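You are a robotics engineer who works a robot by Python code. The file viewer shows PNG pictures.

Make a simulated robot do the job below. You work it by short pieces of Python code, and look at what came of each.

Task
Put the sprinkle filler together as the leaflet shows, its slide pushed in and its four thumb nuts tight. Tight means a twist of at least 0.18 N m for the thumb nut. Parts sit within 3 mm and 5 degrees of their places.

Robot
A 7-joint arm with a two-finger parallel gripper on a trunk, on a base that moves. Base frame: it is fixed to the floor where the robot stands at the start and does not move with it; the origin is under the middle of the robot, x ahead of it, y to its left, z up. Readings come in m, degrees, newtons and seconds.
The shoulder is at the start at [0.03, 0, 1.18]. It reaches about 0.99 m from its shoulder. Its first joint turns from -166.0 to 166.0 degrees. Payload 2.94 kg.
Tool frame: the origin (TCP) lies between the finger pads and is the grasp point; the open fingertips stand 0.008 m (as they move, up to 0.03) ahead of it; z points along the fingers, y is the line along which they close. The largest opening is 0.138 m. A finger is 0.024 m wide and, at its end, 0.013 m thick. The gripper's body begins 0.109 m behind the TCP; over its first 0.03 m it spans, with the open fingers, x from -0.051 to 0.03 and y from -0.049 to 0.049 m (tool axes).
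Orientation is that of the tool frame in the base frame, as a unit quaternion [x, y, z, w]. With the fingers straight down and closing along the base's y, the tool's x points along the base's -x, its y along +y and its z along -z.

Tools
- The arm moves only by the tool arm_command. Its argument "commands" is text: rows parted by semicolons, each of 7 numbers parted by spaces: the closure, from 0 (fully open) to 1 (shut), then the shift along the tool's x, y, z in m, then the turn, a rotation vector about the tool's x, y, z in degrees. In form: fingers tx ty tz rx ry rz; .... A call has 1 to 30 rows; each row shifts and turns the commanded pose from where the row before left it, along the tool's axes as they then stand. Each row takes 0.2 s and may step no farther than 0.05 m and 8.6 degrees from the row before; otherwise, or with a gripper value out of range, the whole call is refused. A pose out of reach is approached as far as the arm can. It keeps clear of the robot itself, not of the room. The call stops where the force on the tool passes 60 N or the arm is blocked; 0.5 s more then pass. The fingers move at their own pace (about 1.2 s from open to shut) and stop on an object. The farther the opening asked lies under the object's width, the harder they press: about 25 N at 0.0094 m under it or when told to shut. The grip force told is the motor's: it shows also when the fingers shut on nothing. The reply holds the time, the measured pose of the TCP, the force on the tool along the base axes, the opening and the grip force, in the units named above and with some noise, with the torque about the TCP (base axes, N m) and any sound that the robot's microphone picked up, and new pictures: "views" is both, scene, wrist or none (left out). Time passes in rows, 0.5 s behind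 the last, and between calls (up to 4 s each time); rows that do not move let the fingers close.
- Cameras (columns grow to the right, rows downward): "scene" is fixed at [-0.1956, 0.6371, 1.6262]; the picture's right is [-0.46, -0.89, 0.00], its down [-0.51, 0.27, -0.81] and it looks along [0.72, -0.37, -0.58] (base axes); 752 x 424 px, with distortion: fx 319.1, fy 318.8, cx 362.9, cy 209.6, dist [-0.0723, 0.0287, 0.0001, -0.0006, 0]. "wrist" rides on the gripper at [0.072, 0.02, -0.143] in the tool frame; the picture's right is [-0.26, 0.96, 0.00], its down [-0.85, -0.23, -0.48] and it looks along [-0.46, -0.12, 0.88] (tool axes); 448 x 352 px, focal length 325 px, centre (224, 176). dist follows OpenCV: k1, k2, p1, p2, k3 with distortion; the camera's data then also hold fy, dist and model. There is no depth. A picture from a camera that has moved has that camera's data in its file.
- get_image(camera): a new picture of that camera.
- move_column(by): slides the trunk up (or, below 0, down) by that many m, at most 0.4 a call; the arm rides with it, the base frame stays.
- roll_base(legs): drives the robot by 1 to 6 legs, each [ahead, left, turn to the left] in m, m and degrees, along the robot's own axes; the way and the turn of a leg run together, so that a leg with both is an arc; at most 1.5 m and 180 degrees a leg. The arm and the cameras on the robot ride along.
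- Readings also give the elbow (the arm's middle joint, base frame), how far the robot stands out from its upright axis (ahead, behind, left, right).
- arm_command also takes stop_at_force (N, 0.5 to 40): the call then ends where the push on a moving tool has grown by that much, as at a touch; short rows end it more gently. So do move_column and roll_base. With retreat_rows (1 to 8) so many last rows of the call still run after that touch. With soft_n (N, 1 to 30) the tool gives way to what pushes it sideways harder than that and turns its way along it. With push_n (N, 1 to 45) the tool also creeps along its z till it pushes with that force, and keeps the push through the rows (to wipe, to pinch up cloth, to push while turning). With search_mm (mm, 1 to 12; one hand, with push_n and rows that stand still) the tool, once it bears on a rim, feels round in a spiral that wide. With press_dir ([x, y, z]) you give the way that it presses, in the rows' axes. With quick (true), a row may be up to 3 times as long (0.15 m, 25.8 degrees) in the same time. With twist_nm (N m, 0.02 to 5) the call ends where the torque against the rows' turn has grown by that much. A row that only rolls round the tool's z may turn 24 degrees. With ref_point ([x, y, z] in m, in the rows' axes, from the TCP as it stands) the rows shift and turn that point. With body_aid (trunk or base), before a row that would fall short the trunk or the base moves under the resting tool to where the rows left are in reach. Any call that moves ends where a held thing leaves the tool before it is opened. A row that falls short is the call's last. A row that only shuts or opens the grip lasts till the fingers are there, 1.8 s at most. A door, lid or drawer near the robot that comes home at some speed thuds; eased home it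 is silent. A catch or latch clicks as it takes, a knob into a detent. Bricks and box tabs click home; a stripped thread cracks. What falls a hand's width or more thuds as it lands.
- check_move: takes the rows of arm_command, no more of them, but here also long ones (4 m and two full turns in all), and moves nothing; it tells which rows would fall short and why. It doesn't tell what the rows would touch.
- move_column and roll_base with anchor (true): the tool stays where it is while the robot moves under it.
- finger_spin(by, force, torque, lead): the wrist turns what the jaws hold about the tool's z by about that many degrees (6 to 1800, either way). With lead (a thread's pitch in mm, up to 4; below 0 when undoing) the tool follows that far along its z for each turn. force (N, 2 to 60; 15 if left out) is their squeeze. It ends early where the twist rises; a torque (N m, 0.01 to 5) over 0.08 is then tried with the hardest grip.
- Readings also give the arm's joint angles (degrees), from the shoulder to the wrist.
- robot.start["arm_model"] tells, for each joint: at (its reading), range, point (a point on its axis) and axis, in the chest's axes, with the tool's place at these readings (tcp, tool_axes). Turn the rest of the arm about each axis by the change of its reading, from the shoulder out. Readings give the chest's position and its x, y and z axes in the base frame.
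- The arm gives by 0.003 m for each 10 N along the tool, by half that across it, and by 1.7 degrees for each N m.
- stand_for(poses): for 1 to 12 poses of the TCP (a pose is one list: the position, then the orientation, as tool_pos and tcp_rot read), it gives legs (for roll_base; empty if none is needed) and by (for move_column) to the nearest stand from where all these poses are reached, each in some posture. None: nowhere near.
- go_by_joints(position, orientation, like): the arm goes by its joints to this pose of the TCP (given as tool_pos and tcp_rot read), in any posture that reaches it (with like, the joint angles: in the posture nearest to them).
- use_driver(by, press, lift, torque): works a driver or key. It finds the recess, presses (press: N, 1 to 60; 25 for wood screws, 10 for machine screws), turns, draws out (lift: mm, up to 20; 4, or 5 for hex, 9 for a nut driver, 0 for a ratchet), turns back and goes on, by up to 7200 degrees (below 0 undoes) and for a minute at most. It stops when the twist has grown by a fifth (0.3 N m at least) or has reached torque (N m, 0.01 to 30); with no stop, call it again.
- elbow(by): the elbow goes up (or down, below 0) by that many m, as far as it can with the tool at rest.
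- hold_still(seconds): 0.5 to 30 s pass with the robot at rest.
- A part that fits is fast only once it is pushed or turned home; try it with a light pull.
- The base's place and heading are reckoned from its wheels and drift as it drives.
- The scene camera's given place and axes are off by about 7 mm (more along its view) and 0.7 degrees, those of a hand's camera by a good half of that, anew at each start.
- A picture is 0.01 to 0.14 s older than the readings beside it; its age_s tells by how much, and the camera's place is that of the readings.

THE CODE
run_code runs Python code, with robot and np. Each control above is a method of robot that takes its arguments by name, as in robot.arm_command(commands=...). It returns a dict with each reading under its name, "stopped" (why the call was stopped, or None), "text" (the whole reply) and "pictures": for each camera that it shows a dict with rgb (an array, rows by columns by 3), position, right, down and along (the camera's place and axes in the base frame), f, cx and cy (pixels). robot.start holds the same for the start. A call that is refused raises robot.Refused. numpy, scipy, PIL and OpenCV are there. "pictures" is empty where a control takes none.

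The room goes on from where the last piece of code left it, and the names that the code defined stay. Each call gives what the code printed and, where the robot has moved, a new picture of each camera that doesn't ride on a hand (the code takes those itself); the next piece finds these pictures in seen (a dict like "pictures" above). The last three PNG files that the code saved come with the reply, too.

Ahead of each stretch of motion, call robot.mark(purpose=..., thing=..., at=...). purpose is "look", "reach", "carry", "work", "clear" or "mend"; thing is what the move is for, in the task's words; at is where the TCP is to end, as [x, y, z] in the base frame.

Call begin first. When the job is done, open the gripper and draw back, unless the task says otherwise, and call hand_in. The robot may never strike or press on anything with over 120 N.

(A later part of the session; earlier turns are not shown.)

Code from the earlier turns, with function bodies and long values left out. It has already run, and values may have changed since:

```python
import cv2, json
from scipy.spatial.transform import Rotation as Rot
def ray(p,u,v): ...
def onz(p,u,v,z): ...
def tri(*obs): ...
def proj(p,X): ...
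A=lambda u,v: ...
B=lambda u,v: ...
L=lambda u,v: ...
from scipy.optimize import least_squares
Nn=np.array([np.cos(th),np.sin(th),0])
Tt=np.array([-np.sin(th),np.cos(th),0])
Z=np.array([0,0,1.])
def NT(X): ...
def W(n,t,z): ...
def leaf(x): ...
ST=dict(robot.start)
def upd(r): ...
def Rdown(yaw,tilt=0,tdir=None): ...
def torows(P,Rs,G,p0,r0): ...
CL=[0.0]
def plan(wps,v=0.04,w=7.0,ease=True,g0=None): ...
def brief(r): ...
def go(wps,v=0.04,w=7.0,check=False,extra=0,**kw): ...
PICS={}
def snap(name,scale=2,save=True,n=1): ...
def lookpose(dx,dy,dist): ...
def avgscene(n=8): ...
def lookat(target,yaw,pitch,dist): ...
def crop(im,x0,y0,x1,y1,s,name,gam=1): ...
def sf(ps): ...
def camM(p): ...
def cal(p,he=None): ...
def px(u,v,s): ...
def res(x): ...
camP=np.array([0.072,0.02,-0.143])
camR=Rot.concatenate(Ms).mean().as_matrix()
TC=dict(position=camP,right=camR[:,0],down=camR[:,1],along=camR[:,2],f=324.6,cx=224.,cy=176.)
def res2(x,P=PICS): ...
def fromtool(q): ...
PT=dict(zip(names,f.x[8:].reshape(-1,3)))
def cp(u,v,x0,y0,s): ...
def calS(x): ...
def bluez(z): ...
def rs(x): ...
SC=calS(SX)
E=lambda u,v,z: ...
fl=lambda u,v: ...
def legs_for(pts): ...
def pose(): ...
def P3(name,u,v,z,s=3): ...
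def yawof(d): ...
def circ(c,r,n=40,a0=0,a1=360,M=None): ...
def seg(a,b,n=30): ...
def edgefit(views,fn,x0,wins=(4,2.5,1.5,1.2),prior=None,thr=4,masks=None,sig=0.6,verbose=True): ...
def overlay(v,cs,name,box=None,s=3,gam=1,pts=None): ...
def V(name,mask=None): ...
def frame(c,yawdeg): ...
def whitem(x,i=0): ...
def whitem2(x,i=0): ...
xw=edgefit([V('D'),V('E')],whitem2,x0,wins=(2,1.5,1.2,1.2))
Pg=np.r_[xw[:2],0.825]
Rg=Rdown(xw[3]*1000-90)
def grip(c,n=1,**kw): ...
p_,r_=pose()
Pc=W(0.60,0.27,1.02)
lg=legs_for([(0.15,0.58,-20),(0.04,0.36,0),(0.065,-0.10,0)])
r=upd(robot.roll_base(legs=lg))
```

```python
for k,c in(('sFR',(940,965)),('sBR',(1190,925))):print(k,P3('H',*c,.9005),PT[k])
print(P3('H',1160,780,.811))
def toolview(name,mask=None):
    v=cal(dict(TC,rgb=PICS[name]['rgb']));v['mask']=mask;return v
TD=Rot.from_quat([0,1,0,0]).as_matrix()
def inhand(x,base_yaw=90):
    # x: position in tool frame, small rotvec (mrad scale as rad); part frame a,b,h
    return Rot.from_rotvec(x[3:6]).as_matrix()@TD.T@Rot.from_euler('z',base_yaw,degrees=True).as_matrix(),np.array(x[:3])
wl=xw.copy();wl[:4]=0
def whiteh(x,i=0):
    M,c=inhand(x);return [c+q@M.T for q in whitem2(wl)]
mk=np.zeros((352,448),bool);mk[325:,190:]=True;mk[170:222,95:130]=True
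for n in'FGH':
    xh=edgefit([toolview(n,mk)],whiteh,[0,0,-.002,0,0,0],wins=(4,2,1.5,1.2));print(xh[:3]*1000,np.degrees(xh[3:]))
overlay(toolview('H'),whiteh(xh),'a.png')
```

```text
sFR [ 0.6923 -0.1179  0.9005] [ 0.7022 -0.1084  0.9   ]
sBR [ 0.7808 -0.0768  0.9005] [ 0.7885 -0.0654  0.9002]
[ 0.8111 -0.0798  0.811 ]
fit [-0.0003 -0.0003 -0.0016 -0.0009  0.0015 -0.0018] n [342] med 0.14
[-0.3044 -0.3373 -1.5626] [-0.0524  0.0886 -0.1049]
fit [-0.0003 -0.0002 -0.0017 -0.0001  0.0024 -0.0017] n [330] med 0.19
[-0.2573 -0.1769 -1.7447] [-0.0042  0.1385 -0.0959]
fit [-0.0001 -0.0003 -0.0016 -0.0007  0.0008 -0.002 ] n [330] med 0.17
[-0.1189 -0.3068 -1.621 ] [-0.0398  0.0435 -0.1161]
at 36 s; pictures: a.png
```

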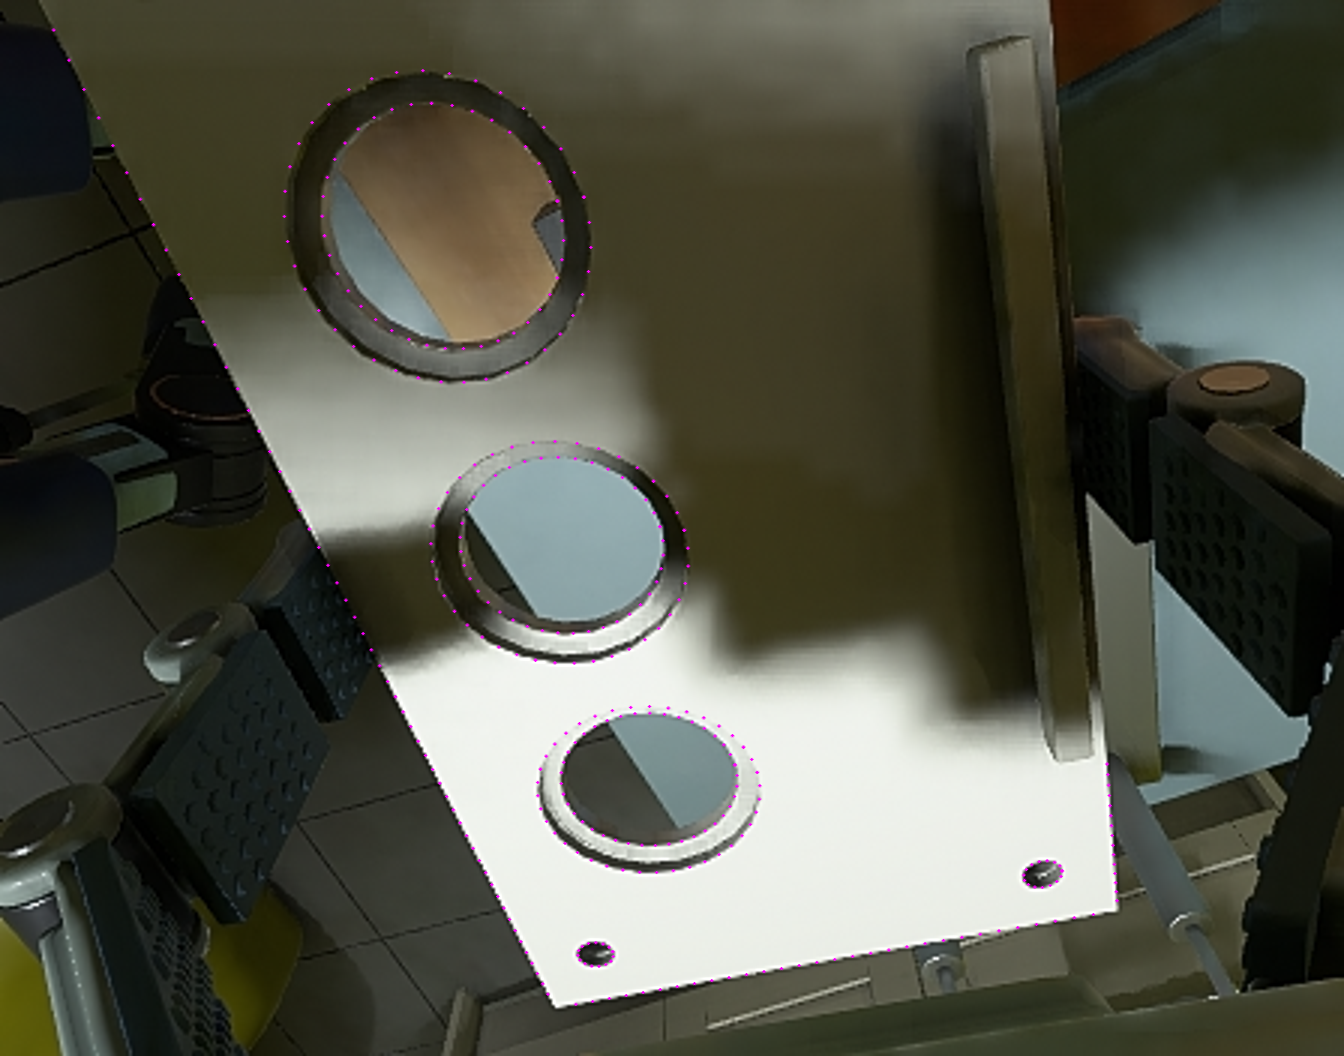

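```python
free=np.zeros((1056,1344),np.uint8)
for poly in([(0,0),(30,0),(290,510),(230,590),(130,640),(100,770),(0,790)],[(385,690),(550,1010),(1115,920),(1110,760),(1095,510),(1150,570),(1290,720),(1250,880),(1240,985),(1090,970),(570,1050),(245,1050),(255,920),(340,740)],[(1060,0),(1344,0),(1344,440),(1310,360),(1180,350),(1130,305),(1085,305)]):
    cv2.fillPoly(free,[np.array(poly,np.int32)],1)
for c,ax in(((447,220),(112,116)),((565,538),(94,80)),((650,770),(82,55))):cv2.ellipse(free,c,ax,0,0,360,1,-1)
dist=cv2.distanceTransform(np.pad(free,1),cv2.DIST_L2,3)[1:-1,1:-1]
AC=np.array([.7014,-.0000,.9005])+[-.008,-.011,0];AY=26.0
def posts(c,yaw,h=0):
    F=frame(c,yaw);return {k:F(a*.048,b*.097,h) for k,(a,b) in dict(FL=(-1,1),FR=(-1,-1),BL=(1,1),BR=(1,-1)).items()}
def camat(p,R):
    M=R.as_matrix()@camR;return cal(dict(position=p+R.apply(camP),right=M[:,0],down=M[:,1],along=M[:,2],f=324.6,cx=224.,cy=176.))
out=[]
F=frame(AC,AY)
for z in(0.985,1.0):
 for a in np.arange(-.08,.061,.005):
  for b in np.arange(-.01,.12,.005):
    c=camat(F(a,b,z-AC[2]),Rdown(AY-90));vis={}
    for h,tag in((0,'s'),(.059,'t')):
        for k,X in posts(AC,AY,h).items():
            u=(proj(c,X)[0]*3+1).astype(int)
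            if 0<=u[0]<1344 and 0<=u[1]<1056 and dist[u[1],u[0]]>22:vis[tag+k]=int(dist[u[1],u[0]])
    if any(k[2]=='L' for k in vis) and any(k[2]=='R' for k in vis):out.append((len(vis),min(vis.values()),z,round(a,3),round(b,3),vis))
out.sort(key=lambda o:(-o[0],-o[1]))
for o in out[:25]:print(o)
print([o for o in out if abs(o[3])<.03 and o[4]<.06][:12])
print(Rot.from_euler('z',-AY,degrees=True).apply(pose()[0]-AC))
```

```text
(3, 51, 1.0, np.float64(-0.065), np.float64(0.06), {'sBL': 53, 'sBR': 51, 'tBL': 59})
(3, 51, 1.0, np.float64(-0.065), np.float64(0.065), {'sBL': 70, 'sBR': 51, 'tBL': 60})
(3, 50, 1.0, np.float64(-0.065), np.float64(0.07), {'sBL': 69, 'sBR': 50, 'tBL': 61})
(3, 50, 1.0, np.float64(-0.065), np.float64(0.075), {'sBL': 67, 'sBR': 50, 'tBL': 61})
(3, 50, 1.0, np.float64(-0.065), np.float64(0.08), {'sBL': 66, 'sBR': 50, 'tBL': 62})
(3, 50, 1.0, np.float64(-0.065), np.float64(0.085), {'sBL': 65, 'sBR': 50, 'tBL': 63})
(3, 50, 1.0, np.float64(-0.065), np.float64(0.09), {'sBL': 64, 'sBR': 50, 'tBL': 63})
(3, 50, 1.0, np.float64(-0.065), np.float64(0.095), {'sBL': 63, 'sBR': 50, 'tBL': 64})
(3, 50, 1.0, np.float64(-0.065), np.float64(0.1), {'sBL': 63, 'sBR': 50, 'tBL': 57})
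(3, 48, 0.985, np.float64(-0.06), np.float64(0.095), {'sBL': 67, 'sBR': 53, 'tBL': 48})
(3, 47, 0.985, np.float64(-0.06), np.float64(0.09), {'sBL': 68, 'sBR': 53, 'tBL': 47})
(3, 47, 1.0, np.float64(-0.005), np.float64(0.045), {'sFL': 67, 'sFR': 47, 'tFL': 61})
(3, 46, 0.985, np.float64(-0.06), np.float64(0.085), {'sBL': 69, 'sBR': 54, 'tBL': 46})
(3, 45, 0.985, np.float64(-0.06), np.float64(0.08), {'sBL': 70, 'sBR': 53, 'tBL': 45})
(3, 45, 1.0, np.float64(-0.005), np.float64(0.04), {'sFL': 48, 'sFR': 45, 'tFL': 48})
(3, 43, 0.985, np.float64(-0.06), np.float64(0.075), {'sBL': 72, 'sBR': 53, 'tBL': 43})
(3, 43, 1.0, np.float64(-0.01), np.float64(0.045), {'sFL': 54, 'sFR': 43, 'tFL': 84})
(3, 42, 0.985, np.float64(-0.06), np.float64(0.065), {'sBL': 74, 'sBR': 53, 'tBL': 42})
(3, 42, 0.985, np.float64(-0.06), np.float64(0.07), {'sBL': 72, 'sBR': 54, 'tBL': 42})
(3, 41, 0.985, np.float64(-0.06), np.float64(0.06), {'sBL': 63, 'sBR': 54, 'tBL': 41})
(3, 40, 1.0, np.float64(-0.07), np.float64(0.105), {'sBL': 72, 'sBR': 64, 'tBL': 40})
(3, 39, 0.985, np.float64(-0.06), np.float64(0.055), {'sBL': 39, 'sBR': 54, 'tBL': 39})
(3, 39, 1.0, np.float64(-0.07), np.float64(0.1), {'sBL': 83, 'sBR': 65, 'tBL': 39})
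(3, 38, 0.985, np.float64(-0.055), np.float64(0.065), {'sBL': 50, 'sBR': 38, 'tBL': 73})
(3, 38, 0.985, np.float64(-0.055), np.float64(0.07), {'sBL': 49, 'sBR': 38, 'tBL': 73})
[(3, 47, 1.0, np.float64(-0.005), np.float64(0.045), {'sFL': 67, 'sFR': 47, 'tFL': 61}), (3, 45, 1.0, np.float64(-0.005), np.float64(0.04), {'sFL': 48, 'sFR': 45, 'tFL': 48}), (3, 43, 1.0, np.float64(-0.01), np.float64(0.045), {'sFL': 54, 'sFR': 43, 'tFL': 84}), (3, 38, 1.0, np.float64(-0.01), np.float64(0.04), {'sFL': 39, 'sFR': 38, 'tFL': 69}), (3, 36, 1.0, np.float64(-0.005), np.float64(0.05), {'sFL': 81, 'sFR': 36, 'tFL': 60}), (3, 35, 1.0, np.float64(0.0), np.float64(0.045), {'sFL': 74, 'sFR': 46, 'tFL': 35}), (3, 35, 1.0, np.float64(0.0), np.float64(0.05), {'sFL': 94, 'sFR': 35, 'tFL': 36}), (3, 32, 1.0, np.float64(-0.01), np.float64(0.05), {'sFL': 63, 'sFR': 32, 'tFL': 82}), (3, 30, 1.0, np.float64(-0.015), np.float64(0.045), {'sFL': 36, 'sFR': 30, 'tFL': 105}), (3, 29, 0.985, np.float64(-0.01), np.float64(0.035), {'sFL': 29, 'sFR': 39, 'tFL': 35}), (3, 27, 0.985, np.float64(-0.005), np.float64(0.04), {'sFL': 58, 'sFR': 27, 'tFL': 28}), (3, 27, 1.0, np.float64(-0.005), np.float64(0.035), {'sFL': 27, 'sFR': 34, 'tFL': 28})]
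[-0.0765  0.1885  0.1175]
at 36 s; pictures: none, as the robot has not moved
```

```python
robot.mark(purpose='carry',thing='white plate',at=(AC+[0,0,.007]).tolist())
go([(F(-.064,.085,1.0-AC[2]),Rdown(AY-90),1)],v=0.035)
snap('I',3,n=4)
go([(F(-.005,.043,1.0-AC[2]),Rdown(AY-90),1)],v=0.03)
snap('J',3,n=4);
```

```text
pos [0.5987 0.0351 1.0005] NT [ 0.4969 -0.3358  1.0005] F [0.3, -0.7, -1.6] M [-0.02, 0.01, 0.01] open 0.1242 gf 24.8 J [-33.9, 29.1, -28.3, 106.8, 17.9, 48.5, 59.1] stopped None t 37.7
  > joints allow a turn about the tool's z of: [150.0, -290.0]
pos [0.6702 0.0256 1.0009] NT [ 0.5479 -0.3867  1.0009] F [-0.6, 0.6, -2.0] M [0.01, -0.02, -0.01] open 0.1242 gf 25.1 J [-27.8, 38.3, -26.8, 91.0, 19.7, 55.6, 57.2] stopped None t 38.7
  > joints allow a turn about the tool's z of: [140.0, -280.0]
at 39 s; pictures: scene, I.png, J.png
```

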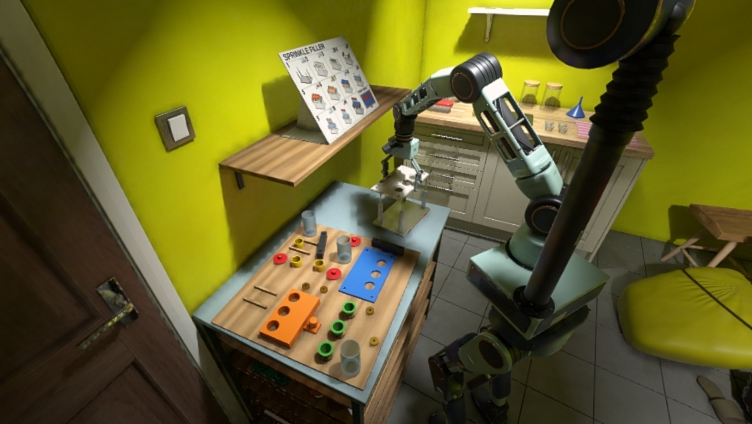

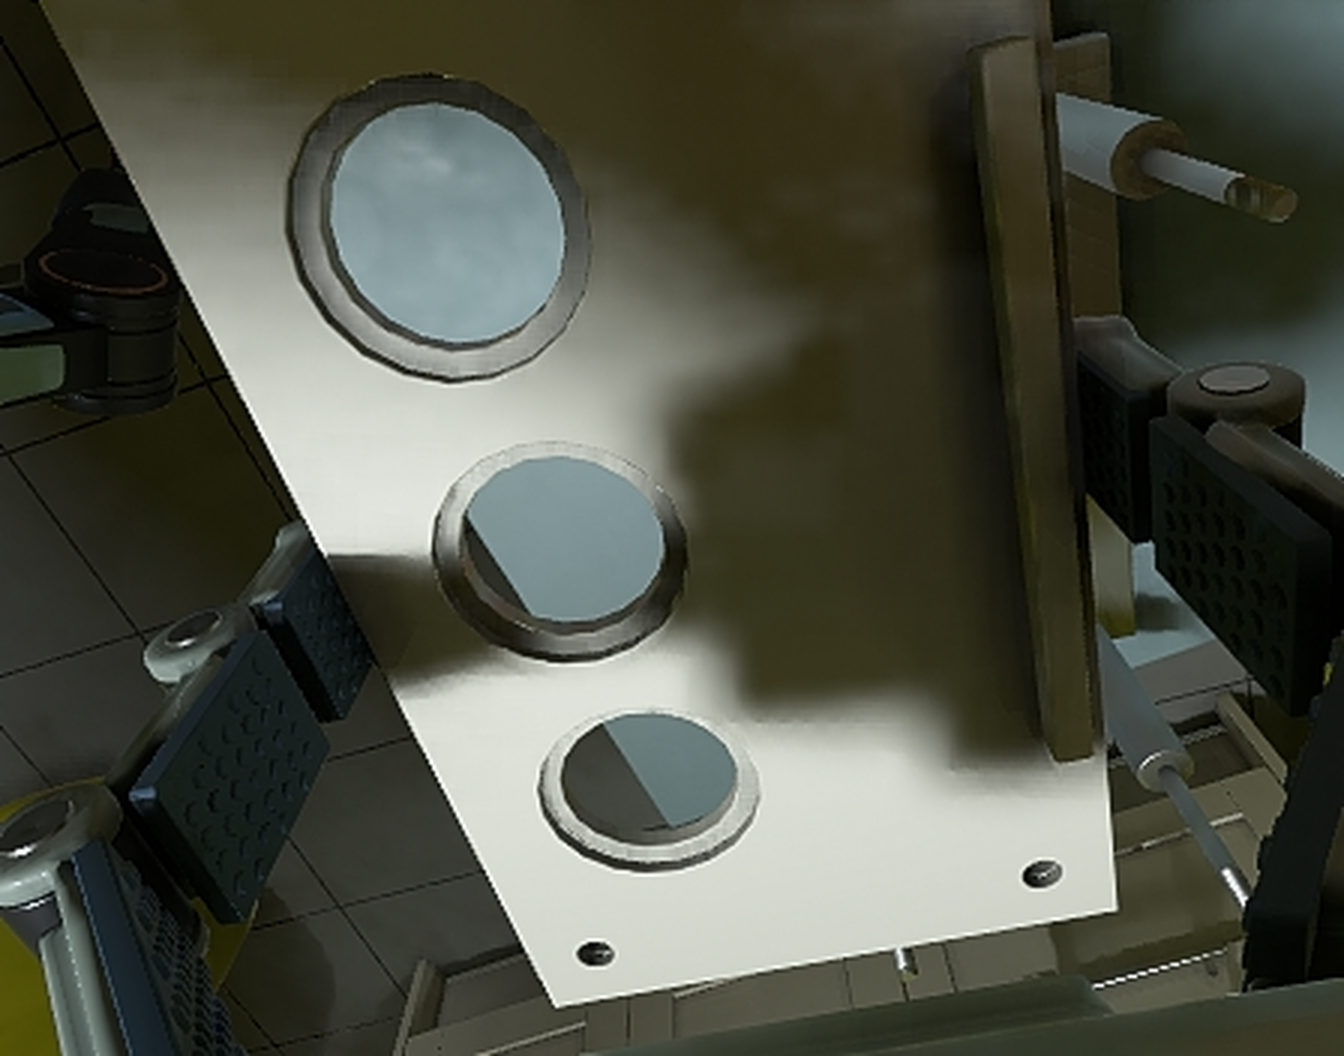

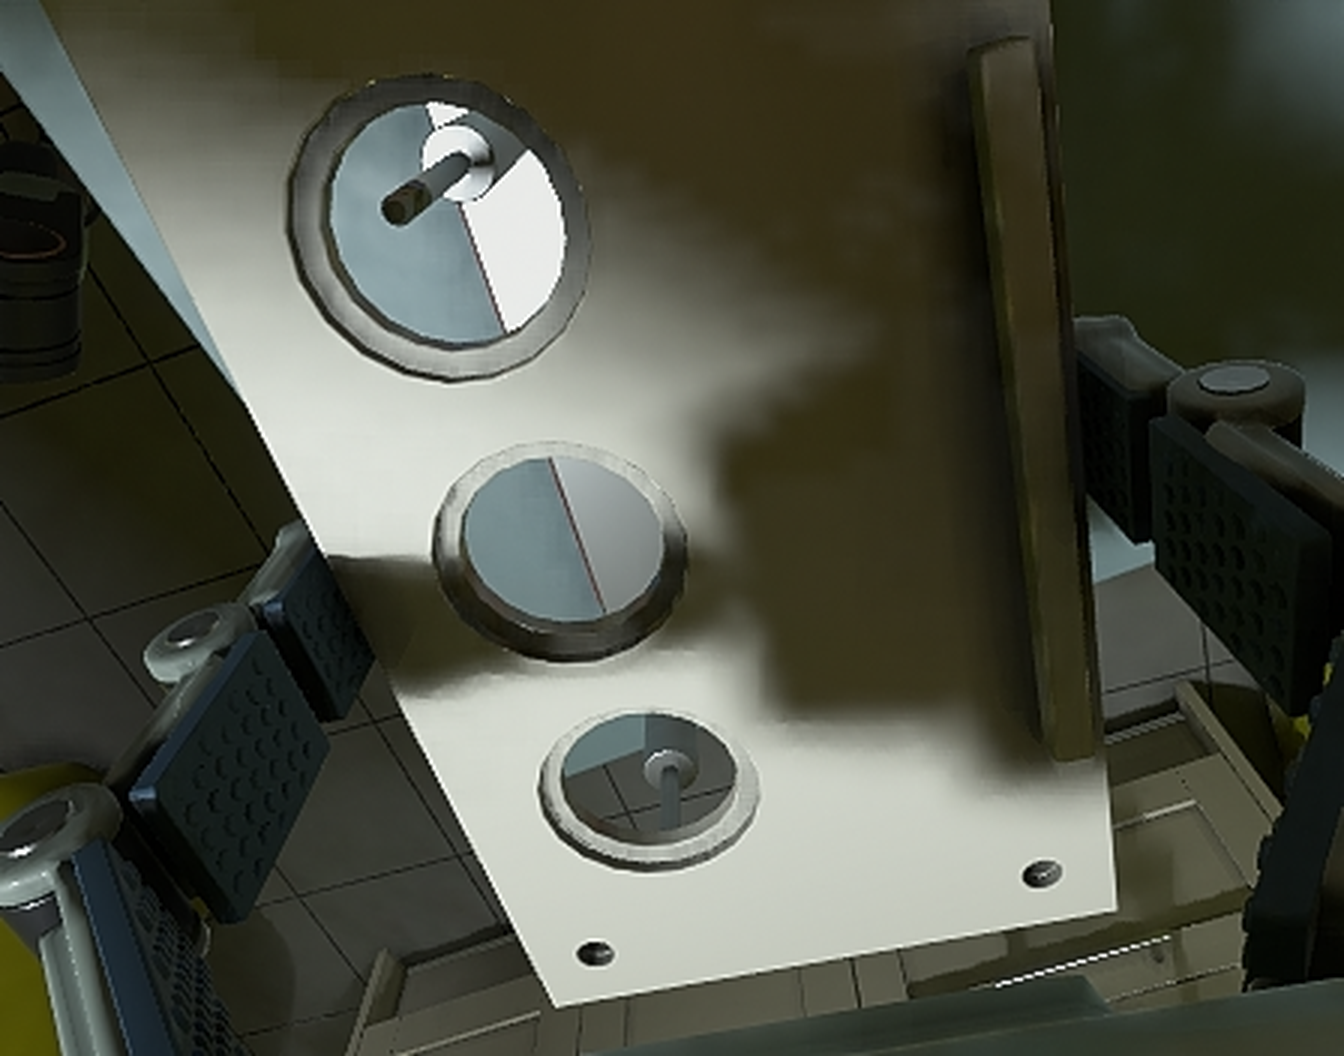

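```python
ob=[('I','sBL',1149,157),('I','tBL',1281,203),('I','sBR',1166,769),('I','tFR',908,968),('J','sFL',459,162),('J','tFL',398,211),('J','sFR',671,768),('H','sFR',940,965),('H','sBR',1190,925)]
def rp(x):
    return np.r_[np.concatenate([proj(cal(PICS[v]),posts(x[:3],x[3]*1000,.059*(k[0]=='t'))[k[1:]])[0]-px(u,w,3) for v,k,u,w in ob]),(x[2]-.9005)/.001*.3]
f=least_squares(rp,[*AC,.026],x_scale=1e-3);print(f.x,f.x[3]*1000,np.round(f.fun,1))
def cyl(v,c,r,h0,h1,n=12):
    d=np.array(c)-v['position'];d[2]=0;D=np.linalg.norm(d);d/=D;s=min(r/D,.99);o=[]
    for sg in(-1,1):
        e=-d*s+sg*np.cross(Z,d)*np.sqrt(1-s*s);o.append(seg(c+e*r+Z*h0,c+e*r+Z*h1,n))
    return o
def postm(vs,which):
    def fn(x,i):
        F=frame(x[:3],x[3]*1000);o=[]
        for k in which[i]:
            a,b=dict(FL=(-1,1),FR=(-1,-1),BL=(1,1),BR=(1,-1))[k];c=F(a*x[6],b*x[7])
            o+=[circ(c,x[4],24)]+cyl(vs[i],c,x[5],.008,.055)+cyl(vs[i],c,x[4],-.025,-.004,6)
        return o
    return fn
vs=[V('A'),V('B')];al=['FL','FR','BL','BR']
xa=edgefit(vs,postm(vs,[al,al]),[.7014,0,.9005,.0267,.009,.003,.048,.097],wins=(2,1.5,1.2));print(xa[3]*1000)
fm=cv2.resize((dist<5).astype(np.uint8),(448,352),interpolation=cv2.INTER_AREA).astype(bool)
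vs=[V('I',fm),V('J',fm),V('H',fm)];fn=postm(vs,[['BL','BR'],['FL','FR'],['FR','BR']])
x0=np.r_[f.x,xa[4:]]
xb=edgefit(vs,fn,x0,wins=(1.5,1.2,1.2),prior=[1,1,.002,1,1e-4,1e-4,1e-5,1e-5]);print(xb[3]*1000)
overlay(vs[0],fn(xb,0),'a.png',box=(340,20,448,320),s=5,gam=.6);overlay(vs[1],fn(xb,1),'b.png',box=(100,20,260,300),s=5,gam=.7)
```

```text
[ 0.6936 -0.0101  0.9007  0.0259] 25.89394979135135 [-0.8 -0.2  0.9  0.3 -0.6 -1.4  0.3  1.3  0.4  0.1 -0.3  0.1  0.2 -0.7  0.3  0.4 -1.1 -0.3  0.1]
fit [ 0.7014 -0.0001  0.9019  0.0267  0.0089  0.0029  0.0482  0.0973] n [218, 214] med 0.21
26.714216067029277
fit [ 0.6934 -0.0107  0.9022  0.0259  0.0089  0.003   0.0482  0.0973] n [96, 95, 39] med 0.28
25.86056050876252
at 39 s; pictures: a.png, b.png
```

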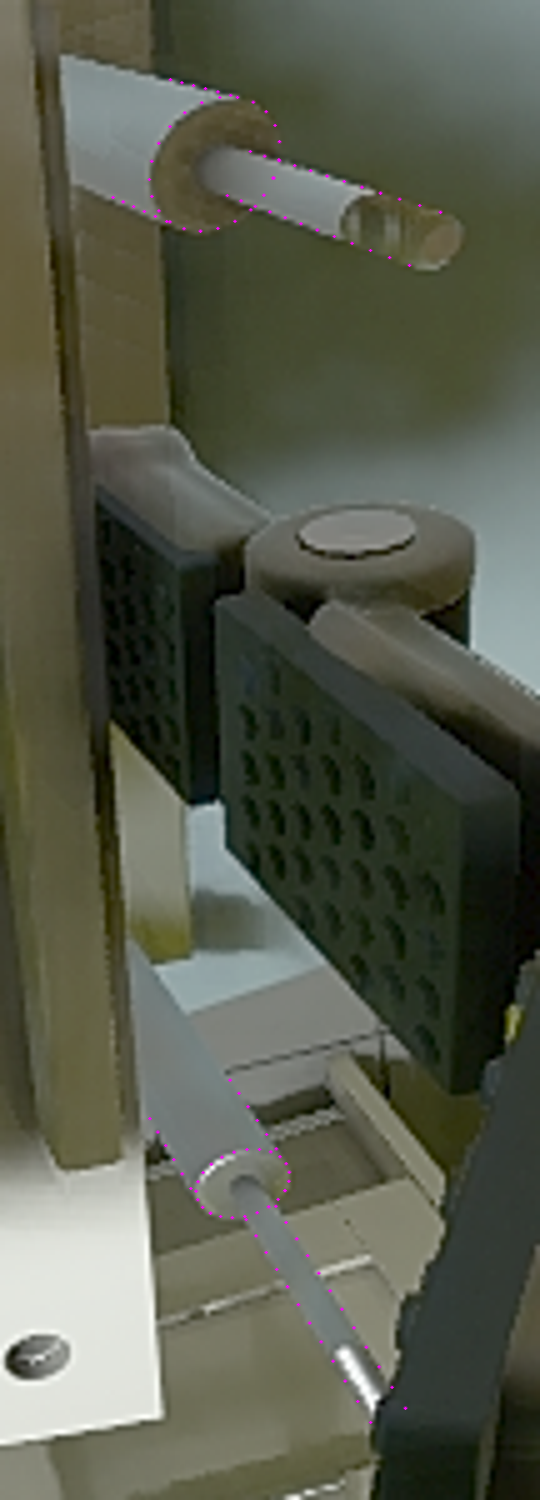

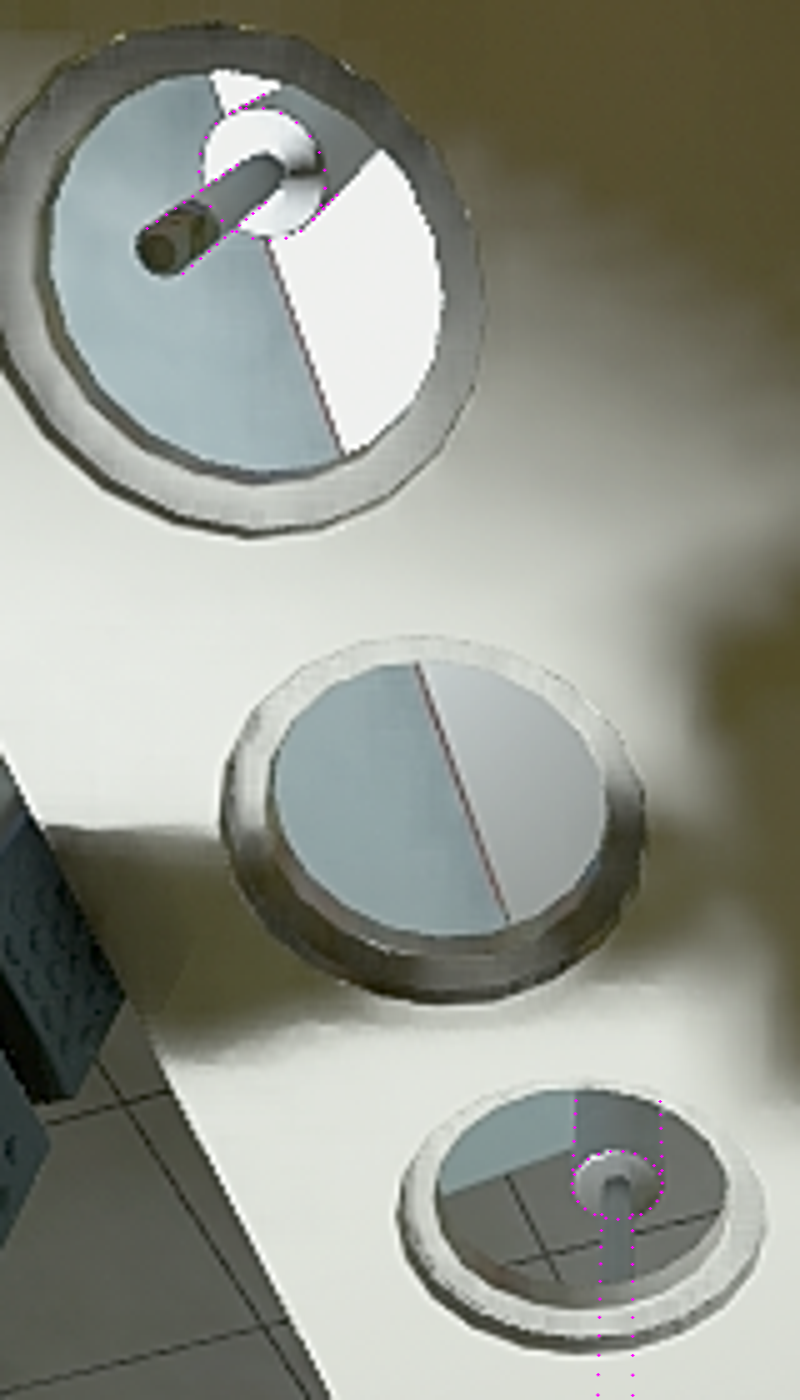

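```python
AC=np.array([.6935,-.0105,.9015]);AY=25.88;F=frame(AC,AY)
def tcp_for(c,yaw,Mh,ch):
    R=Rot.from_euler('z',yaw,degrees=True).as_matrix()@Mh.T
    return np.array(c)-R@ch,Rot.from_matrix(R)
def err(P,R):
    p_,r_=pose();print('err mm',(p_-P)*1000,'deg',np.degrees((r_*R.inv()).as_rotvec()))
Mh,ch=inhand(np.array([-.0002,-.0003,-.0016,-.0005,.0012,-.0019]))
P,R=tcp_for(F(0,0,.059+.008+.009),AY,Mh,ch)
go([(P+F(0,.008,.012)-AC,R,1),(P,R,1)],v=0.02,extra=1);err(P,R)
P2,R=tcp_for(F(0,0,.059+.008-.014),AY,Mh,ch)
go([(P2,R,1)],v=0.004,stop_at_force=4);err(P2,R)
snap('K',3,n=2);
```

```text
pos [ 0.6939 -0.0095  0.9756] NT [ 0.5455 -0.429   0.9756] F [0.9, 0.4, -1.9] M [0.01, -0.03, 0.0] open 0.1242 gf 24.9 J [-22.4, 42.7, -25.7, 87.5, 21.4, 54.2, 53.2] stopped None t 40.0
  > joints allow a turn about the tool's z of: [140.0, -280.0]
err mm [ 0.1901  0.7169 -0.2896] deg [ 0.2455 -0.5329 -0.2809]
pos [ 0.694  -0.0111  0.9536] NT [ 0.5446 -0.4304  0.9536] F [0.7, 0.2, -1.7] M [0.02, -0.02, -0.02] open 0.1242 gf 24.5 J [-21.8, 45.0, -24.9, 87.4, 21.9, 52.5, 52.5] stopped None t 41.7
  > joints allow a turn about the tool's z of: [140.0, -280.0]
err mm [ 0.3544 -0.915   0.7049] deg [ 0.0475  0.1352 -0.0222]
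at 42 s; pictures: scene, K.png
```

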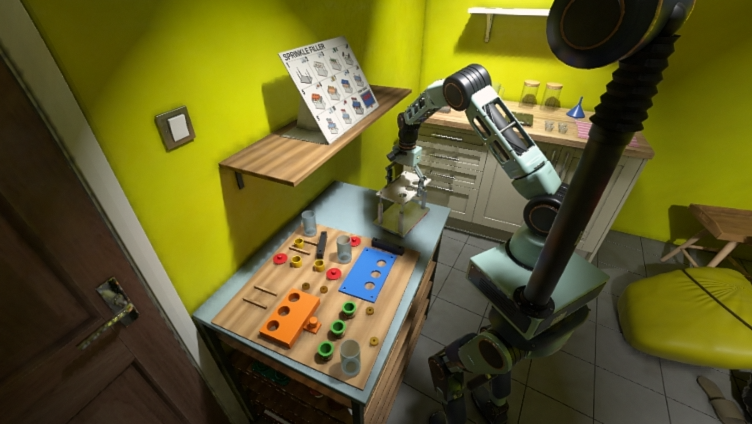

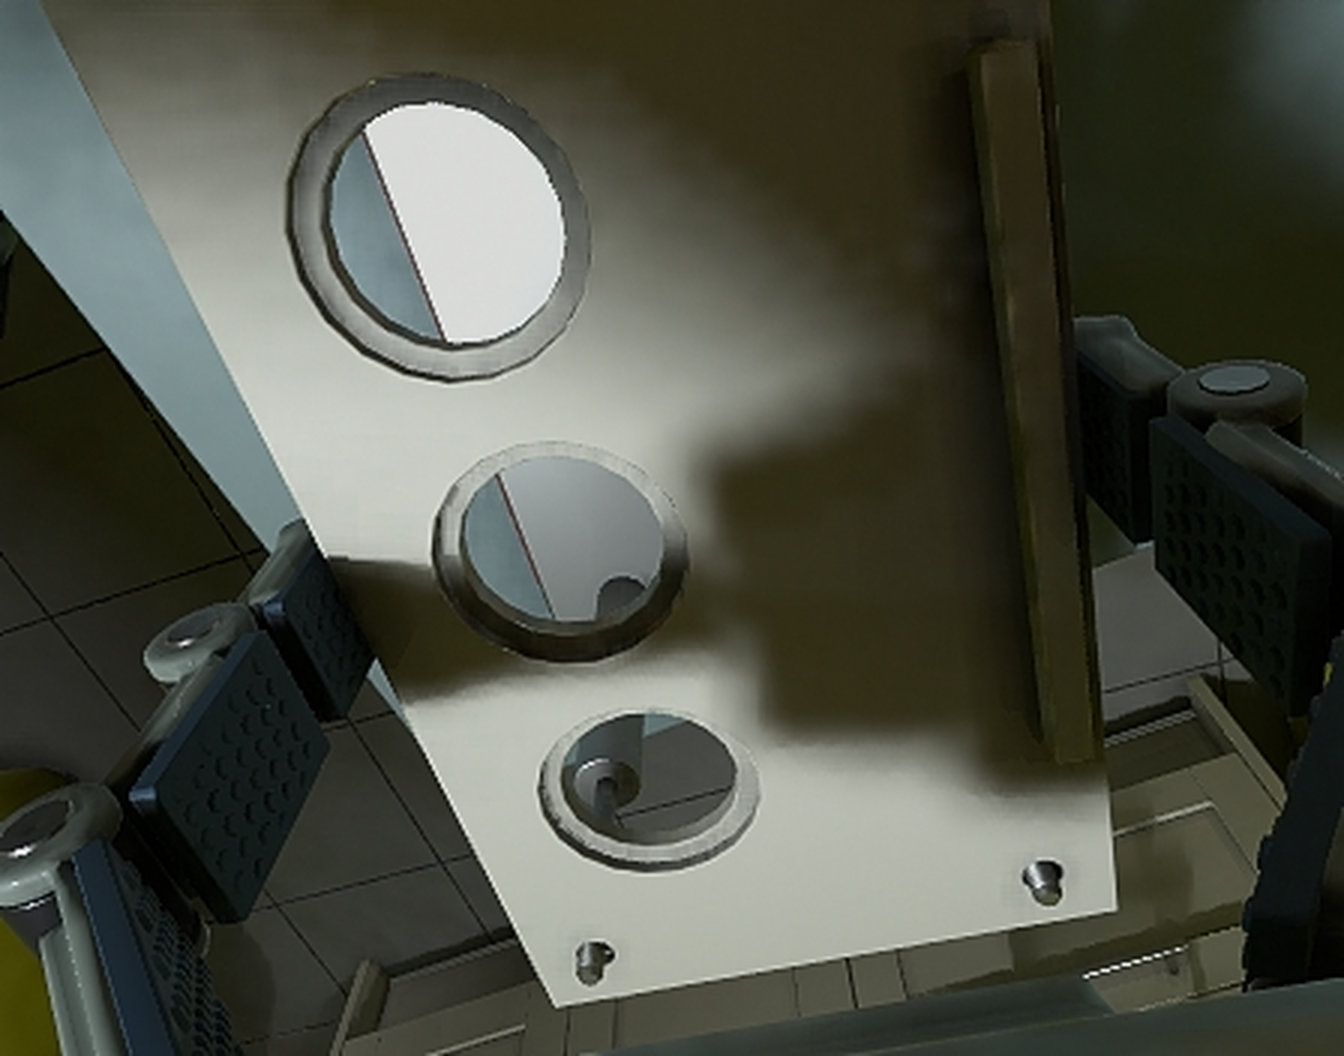

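```python
print(ST['tool_pos'],pose()[0])
P2,R=tcp_for(F(0,0,.008-.004),AY,Mh,ch)
go([(P2,R,1)],v=0.005,stop_at_force=5);err(P2,R);print(ST['tool_pos'])
snap('L',3,n=4);
```

```text
[0.6928, -0.0107, 0.9537] [ 0.694  -0.0111  0.9536]
pos [ 0.6933 -0.0102  0.9098] NT [ 0.5445 -0.4292  0.9098] F [0.3, -0.5, -0.4] M [-0.26, 0.05, 0.02] open 0.1242 gf 25.0 J [-20.8, 49.0, -23.1, 87.9, 23.4, 47.9, 51.6] stopped stopped in row 11: the force on the tool changed by as much as was asked; the commanded pose now lies on the row's line, as far along as the tool got t 44.4
  > joints allow a turn about the tool's z of: [140.0, -280.0]
  > stopped in row 11: the force on the tool changed by as much as was asked; the commanded pose now lies on the row's line, as far along as the tool got
err mm [-0.4087 -0.04    5.8706] deg [-0.0594  0.0116  0.1553]
[0.6931, -0.0102, 0.9087]
at 44 s; pictures: scene, L.png
```

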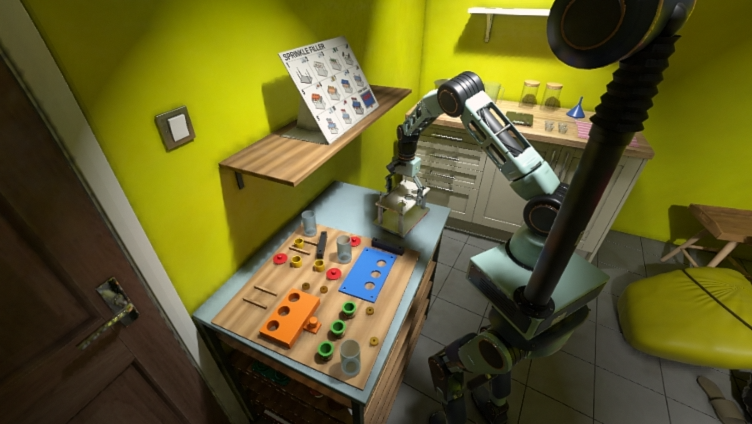

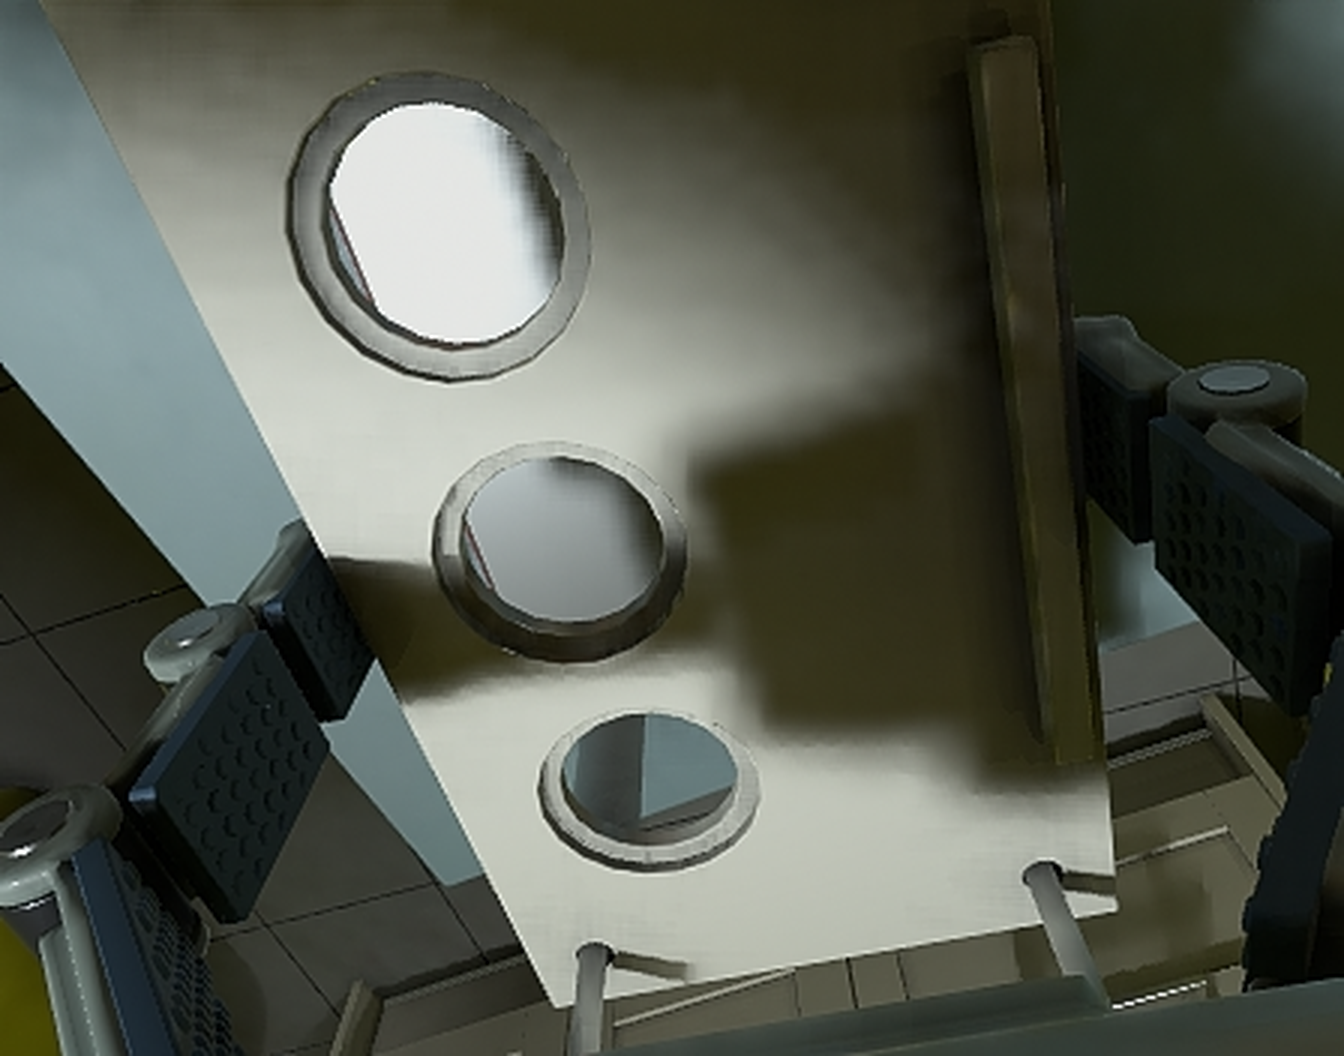

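```python
Rd=Rot.from_euler('z',AY-26.71,degrees=True);O_old=np.array([.7014,-.0001,0]);O_new=np.r_[AC[:2],0]
N0,T0=Nn.copy(),Tt.copy();Nn=Rd.apply(N0);Tt=Rd.apply(T0);ORG=O_new-Rd.apply(O_old);TY=37.4+AY-26.71
def W(n,t,z): return ORG+n*Nn+t*Tt+z*Z
def NT(X): return np.array([(X-ORG)@Nn,(X-ORG)@Tt,X[2]])
def old2new(X): return ORG+Rd.apply(X)
SCn=dict(SC,position=old2new(SC['position']),right=Rd.apply(SC['right']),down=Rd.apply(SC['down']),along=Rd.apply(SC['along']))
p_,r_=pose()
robot.mark(purpose='clear',thing='white plate',at=(p_+[0,0,.09]).tolist())
grip(0)
go([(p_+[0,0,.09],r_,0)],v=0.035)
snap('M',3,n=4)
robot.mark(purpose='reach',thing='green spout',at=W(.53,.111,.87).tolist())
go([(W(.53,-.2,1.02),Rdown(-15),.2),(W(.525,.10,.965),Rdown(40),.5)])
snap('N',3,n=4);
```

```text
pos [ 0.6929 -0.0104  0.9087] NT [ 0.5567 -0.4257  0.9087] F [0.0, -0.2, -0.1] M [0.01, 0.04, 0.0] open 0.1379 gf 0.1 J [-20.9, 48.9, -23.1, 88.1, 23.4, 47.8, 51.7] stopped None t 45.2
  > mean force: [0.24, 0.03, -0.01]
  > joints allow a turn about the tool's z of: [140.0, -280.0]
pos [ 0.6942 -0.0089  1.0026] NT [ 0.5586 -0.4252  1.0026] F [0.1, 0.7, 0.5] M [0.06, 0.01, -0.02] open 0.1379 gf 0.0 J [-22.6, 40.8, -26.0, 85.9, 19.6, 57.7, 54.3] stopped None t 46.5
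  > joints allow a turn about the tool's z of: [140.0, -280.0]
pos [0.3533 0.39   0.965 ] NT [0.5225 0.0983 0.965 ] F [-0.6, 0.2, 0.6] M [0.0, 0.0, 0.02] open 0.0681 gf 0.1 J [-62.7, 32.5, 3.1, 104.0, -2.3, 43.8, 25.4] stopped None t 50.1
  > joints allow a turn about the tool's z of: [180.0, -240.0]
at 50 s; pictures: scene, M.png, N.png
```

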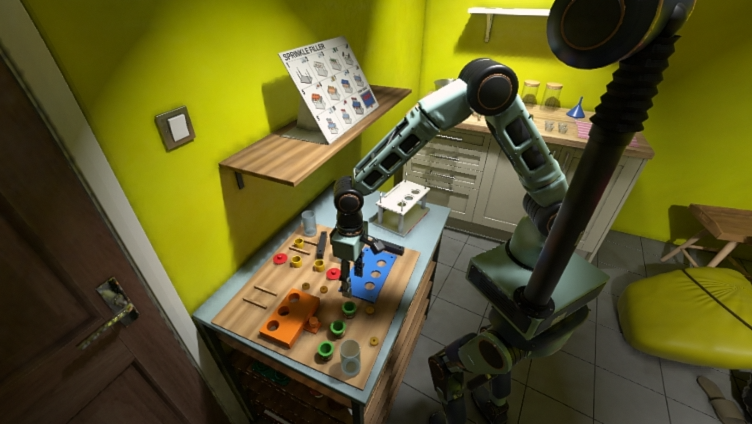

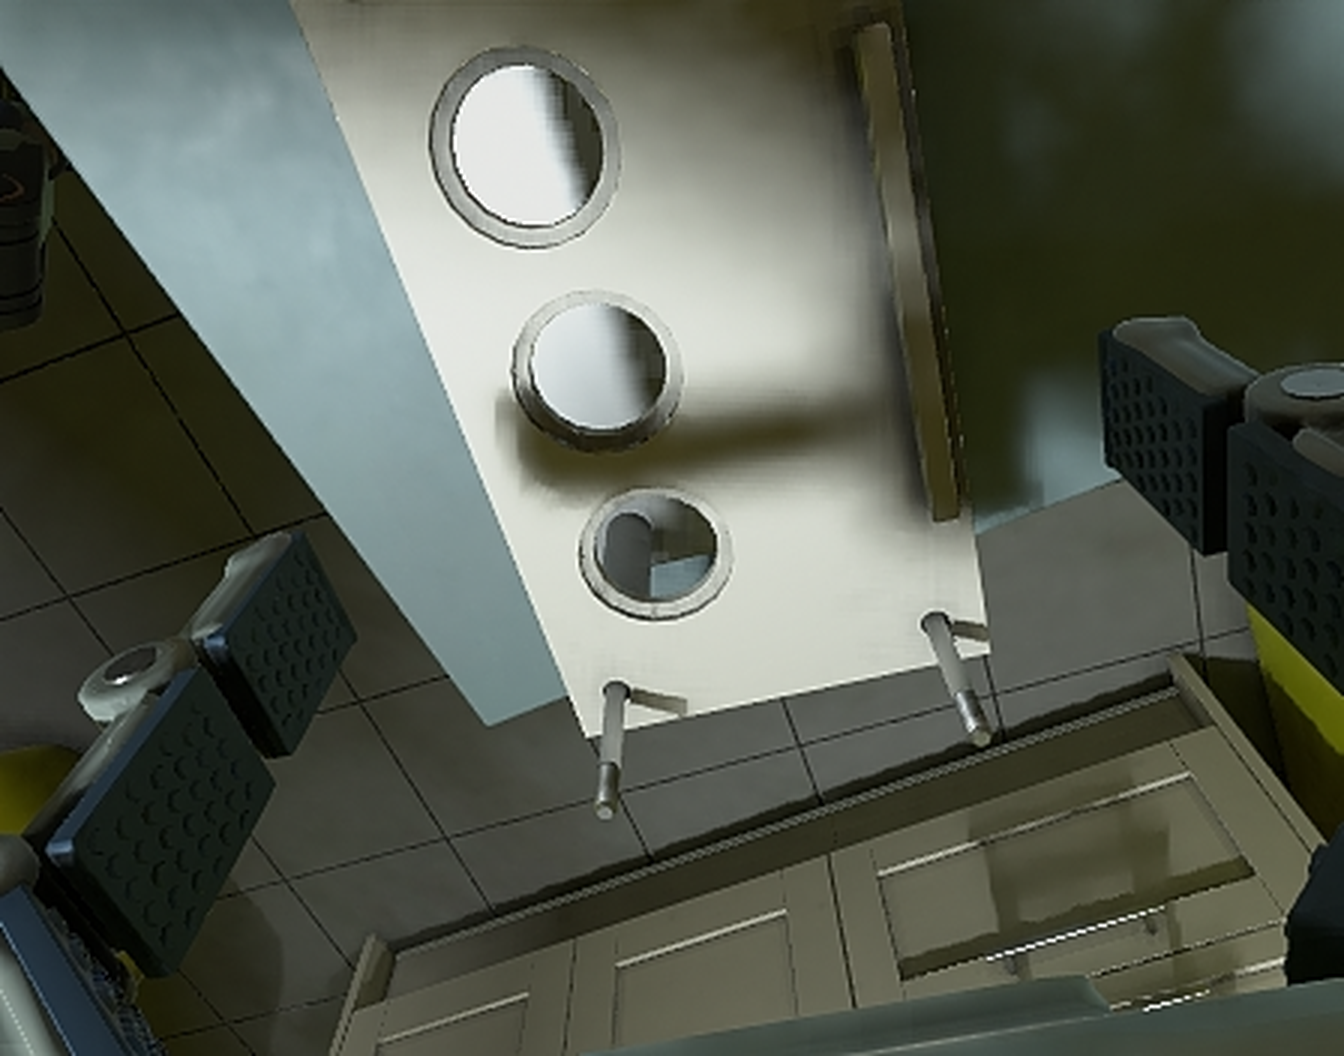

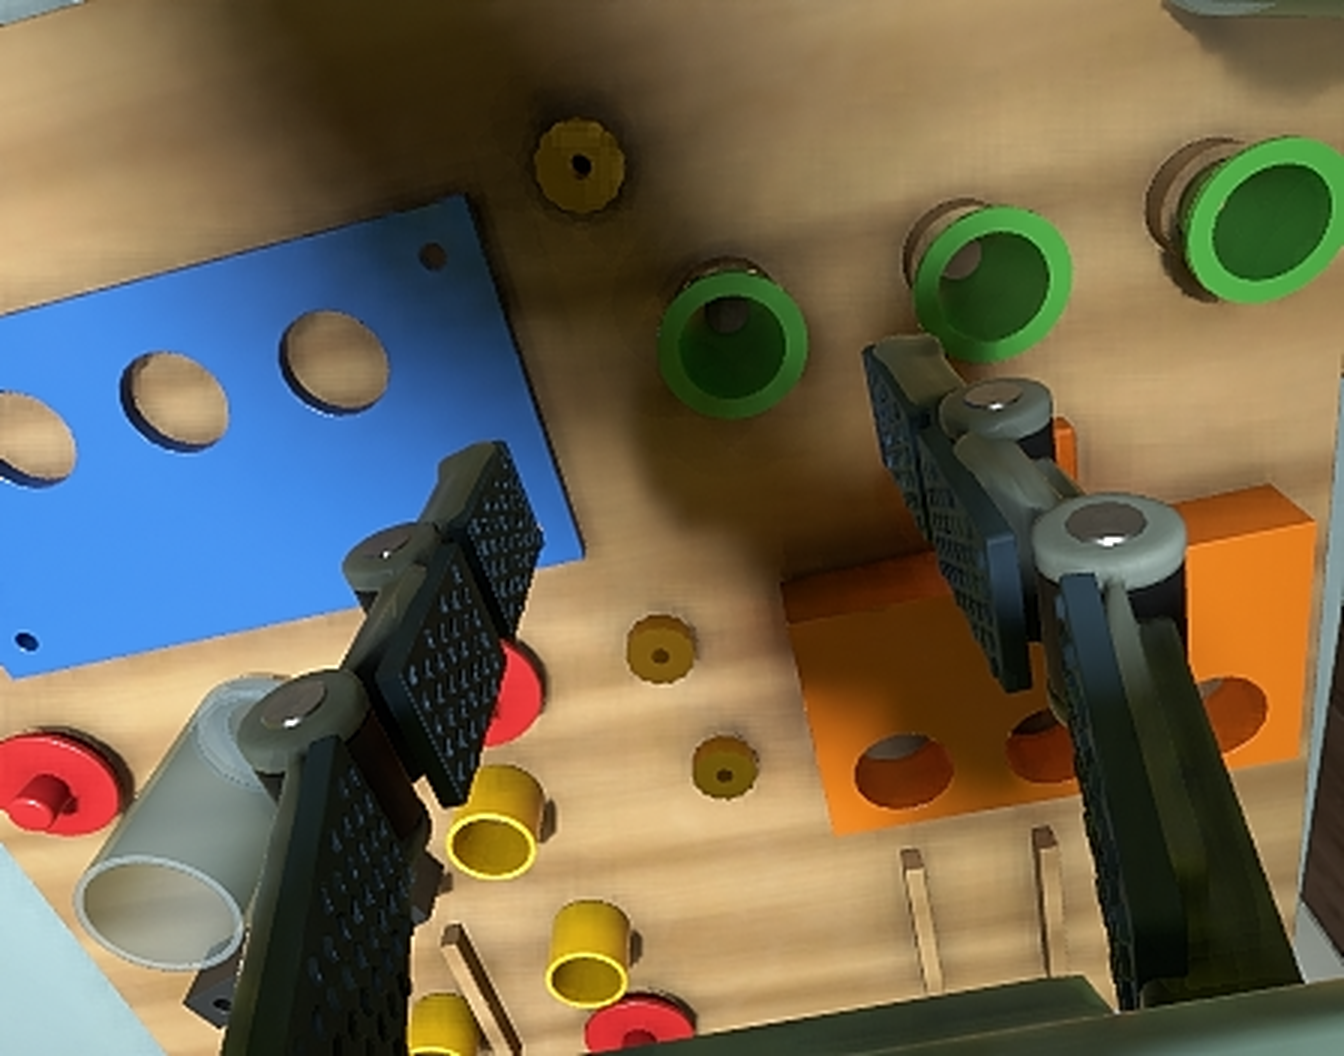

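```python
def whitew(x,i=0):
    y=xw.copy();y[:4]=x[:4];return whitem2(y)
xp=edgefit([V('M')],whitew,[*F(0,0,.0085),AY/1000],wins=(3,2,1.2));print(xp[3]*1000,xp[:3]-AC)
Nv=V('N')
for a,b in(((733,343),(864,675)),((993,284),(799,790)),((1272,220),(724,920))):
    X,e=tri((Nv,*px(*a,3)),(SCn,*cp(*b,205,195,6)));print(NT(X),e)
def ringfit(views,c,radii,wins=(3,2,1.2),pz=1,pr=1,a=(0,360)):
    fn=lambda x,i:[circ(x[:3],r,48,*a) for r in x[3:]]
    return edgefit(views,fn,[*c,*radii],wins=wins,prior=[1,1,pz]+[pr]*len(radii))
for z in(.85,.855):
  for a in((733,343),(993,284),(1272,220)):
    x=ringfit([Nv],P3('N',*a,z),[.0205,.015],pz=1e-6);print(NT(x[:3]))
Tv=cal(TC)
def tipz(uv,y):
    o,d=ray(Tv,*px(*uv,3));return o+d*(y-o[1])/d[1]
print(tipz((501,441),-.03405),tipz((543,541),-.03405),tipz((863,350),.03405),tipz((886,467),.03405))
```

```text
fit [ 0.6939 -0.0101  0.9119  0.0259] n [341] med 0.2
25.90829579370104 [0.0004 0.0004 0.0104]
[0.534  0.108  0.8341] [0.0019, 0.0019]
[0.5301 0.1815 0.8376] [0.0022, 0.0022]
[0.527  0.2546 0.8393] [0.0022, 0.0022]
fit [0.3554 0.4034 0.85   0.0207 0.0146] n [95] med 0.1
[0.5322 0.1077 0.85  ]
fit [0.311  0.4585 0.85   0.0205 0.0146] n [85] med 0.14
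[0.5294 0.1785 0.85  ]
fit [0.2667 0.5138 0.85   0.0207 0.0147] n [82] med 0.09
[0.5268 0.2492 0.85  ]
fit [0.354  0.4024 0.855  0.0203 0.0143] n [95] med 0.1
[0.5305 0.1078 0.855 ]
fit [0.3105 0.4565 0.855  0.0201 0.0143] n [85] med 0.14
[0.5278 0.1772 0.855 ]
fit [0.2671 0.5107 0.855  0.0203 0.0144] n [82] med 0.09
[0.5252 0.2465 0.855 ]
[ 0.0135 -0.034   0.0233] [-0.01   -0.034   0.0257] [0.0123 0.034  0.0264] [-0.0101  0.034   0.0231]
at 50 s; pictures: none, as the robot has not moved
```

```python
def cl(op): return float(np.clip(1-op/0.137,0,1))
go([(W(.533,.108,.905),Rdown(38),cl(.056))],v=.03)
snap('O',3,n=4)
x=ringfit([V('N'),V('O')],W(.533,.108,.846),[.021,.015],wins=(4,3,2,1.2));print(NT(x[:3]));g1=x
```

```text
pos [0.3554 0.4049 0.903 ] NT [0.5331 0.109  0.903 ] F [0.1, 0.2, 0.6] M [0.0, 0.0, 0.03] open 0.057 gf 0.1 J [-63.8, 40.6, 2.4, 101.7, -2.4, 37.8, 27.9] stopped None t 51.1
  > joints allow a turn about the tool's z of: [190.0, -240.0]
fit [0.3614 0.4074 0.827  0.0227 0.016 ] n [93, 92] med 0.21
[0.5394 0.1074 0.827 ]
at 51 s; pictures: scene, O.png
```

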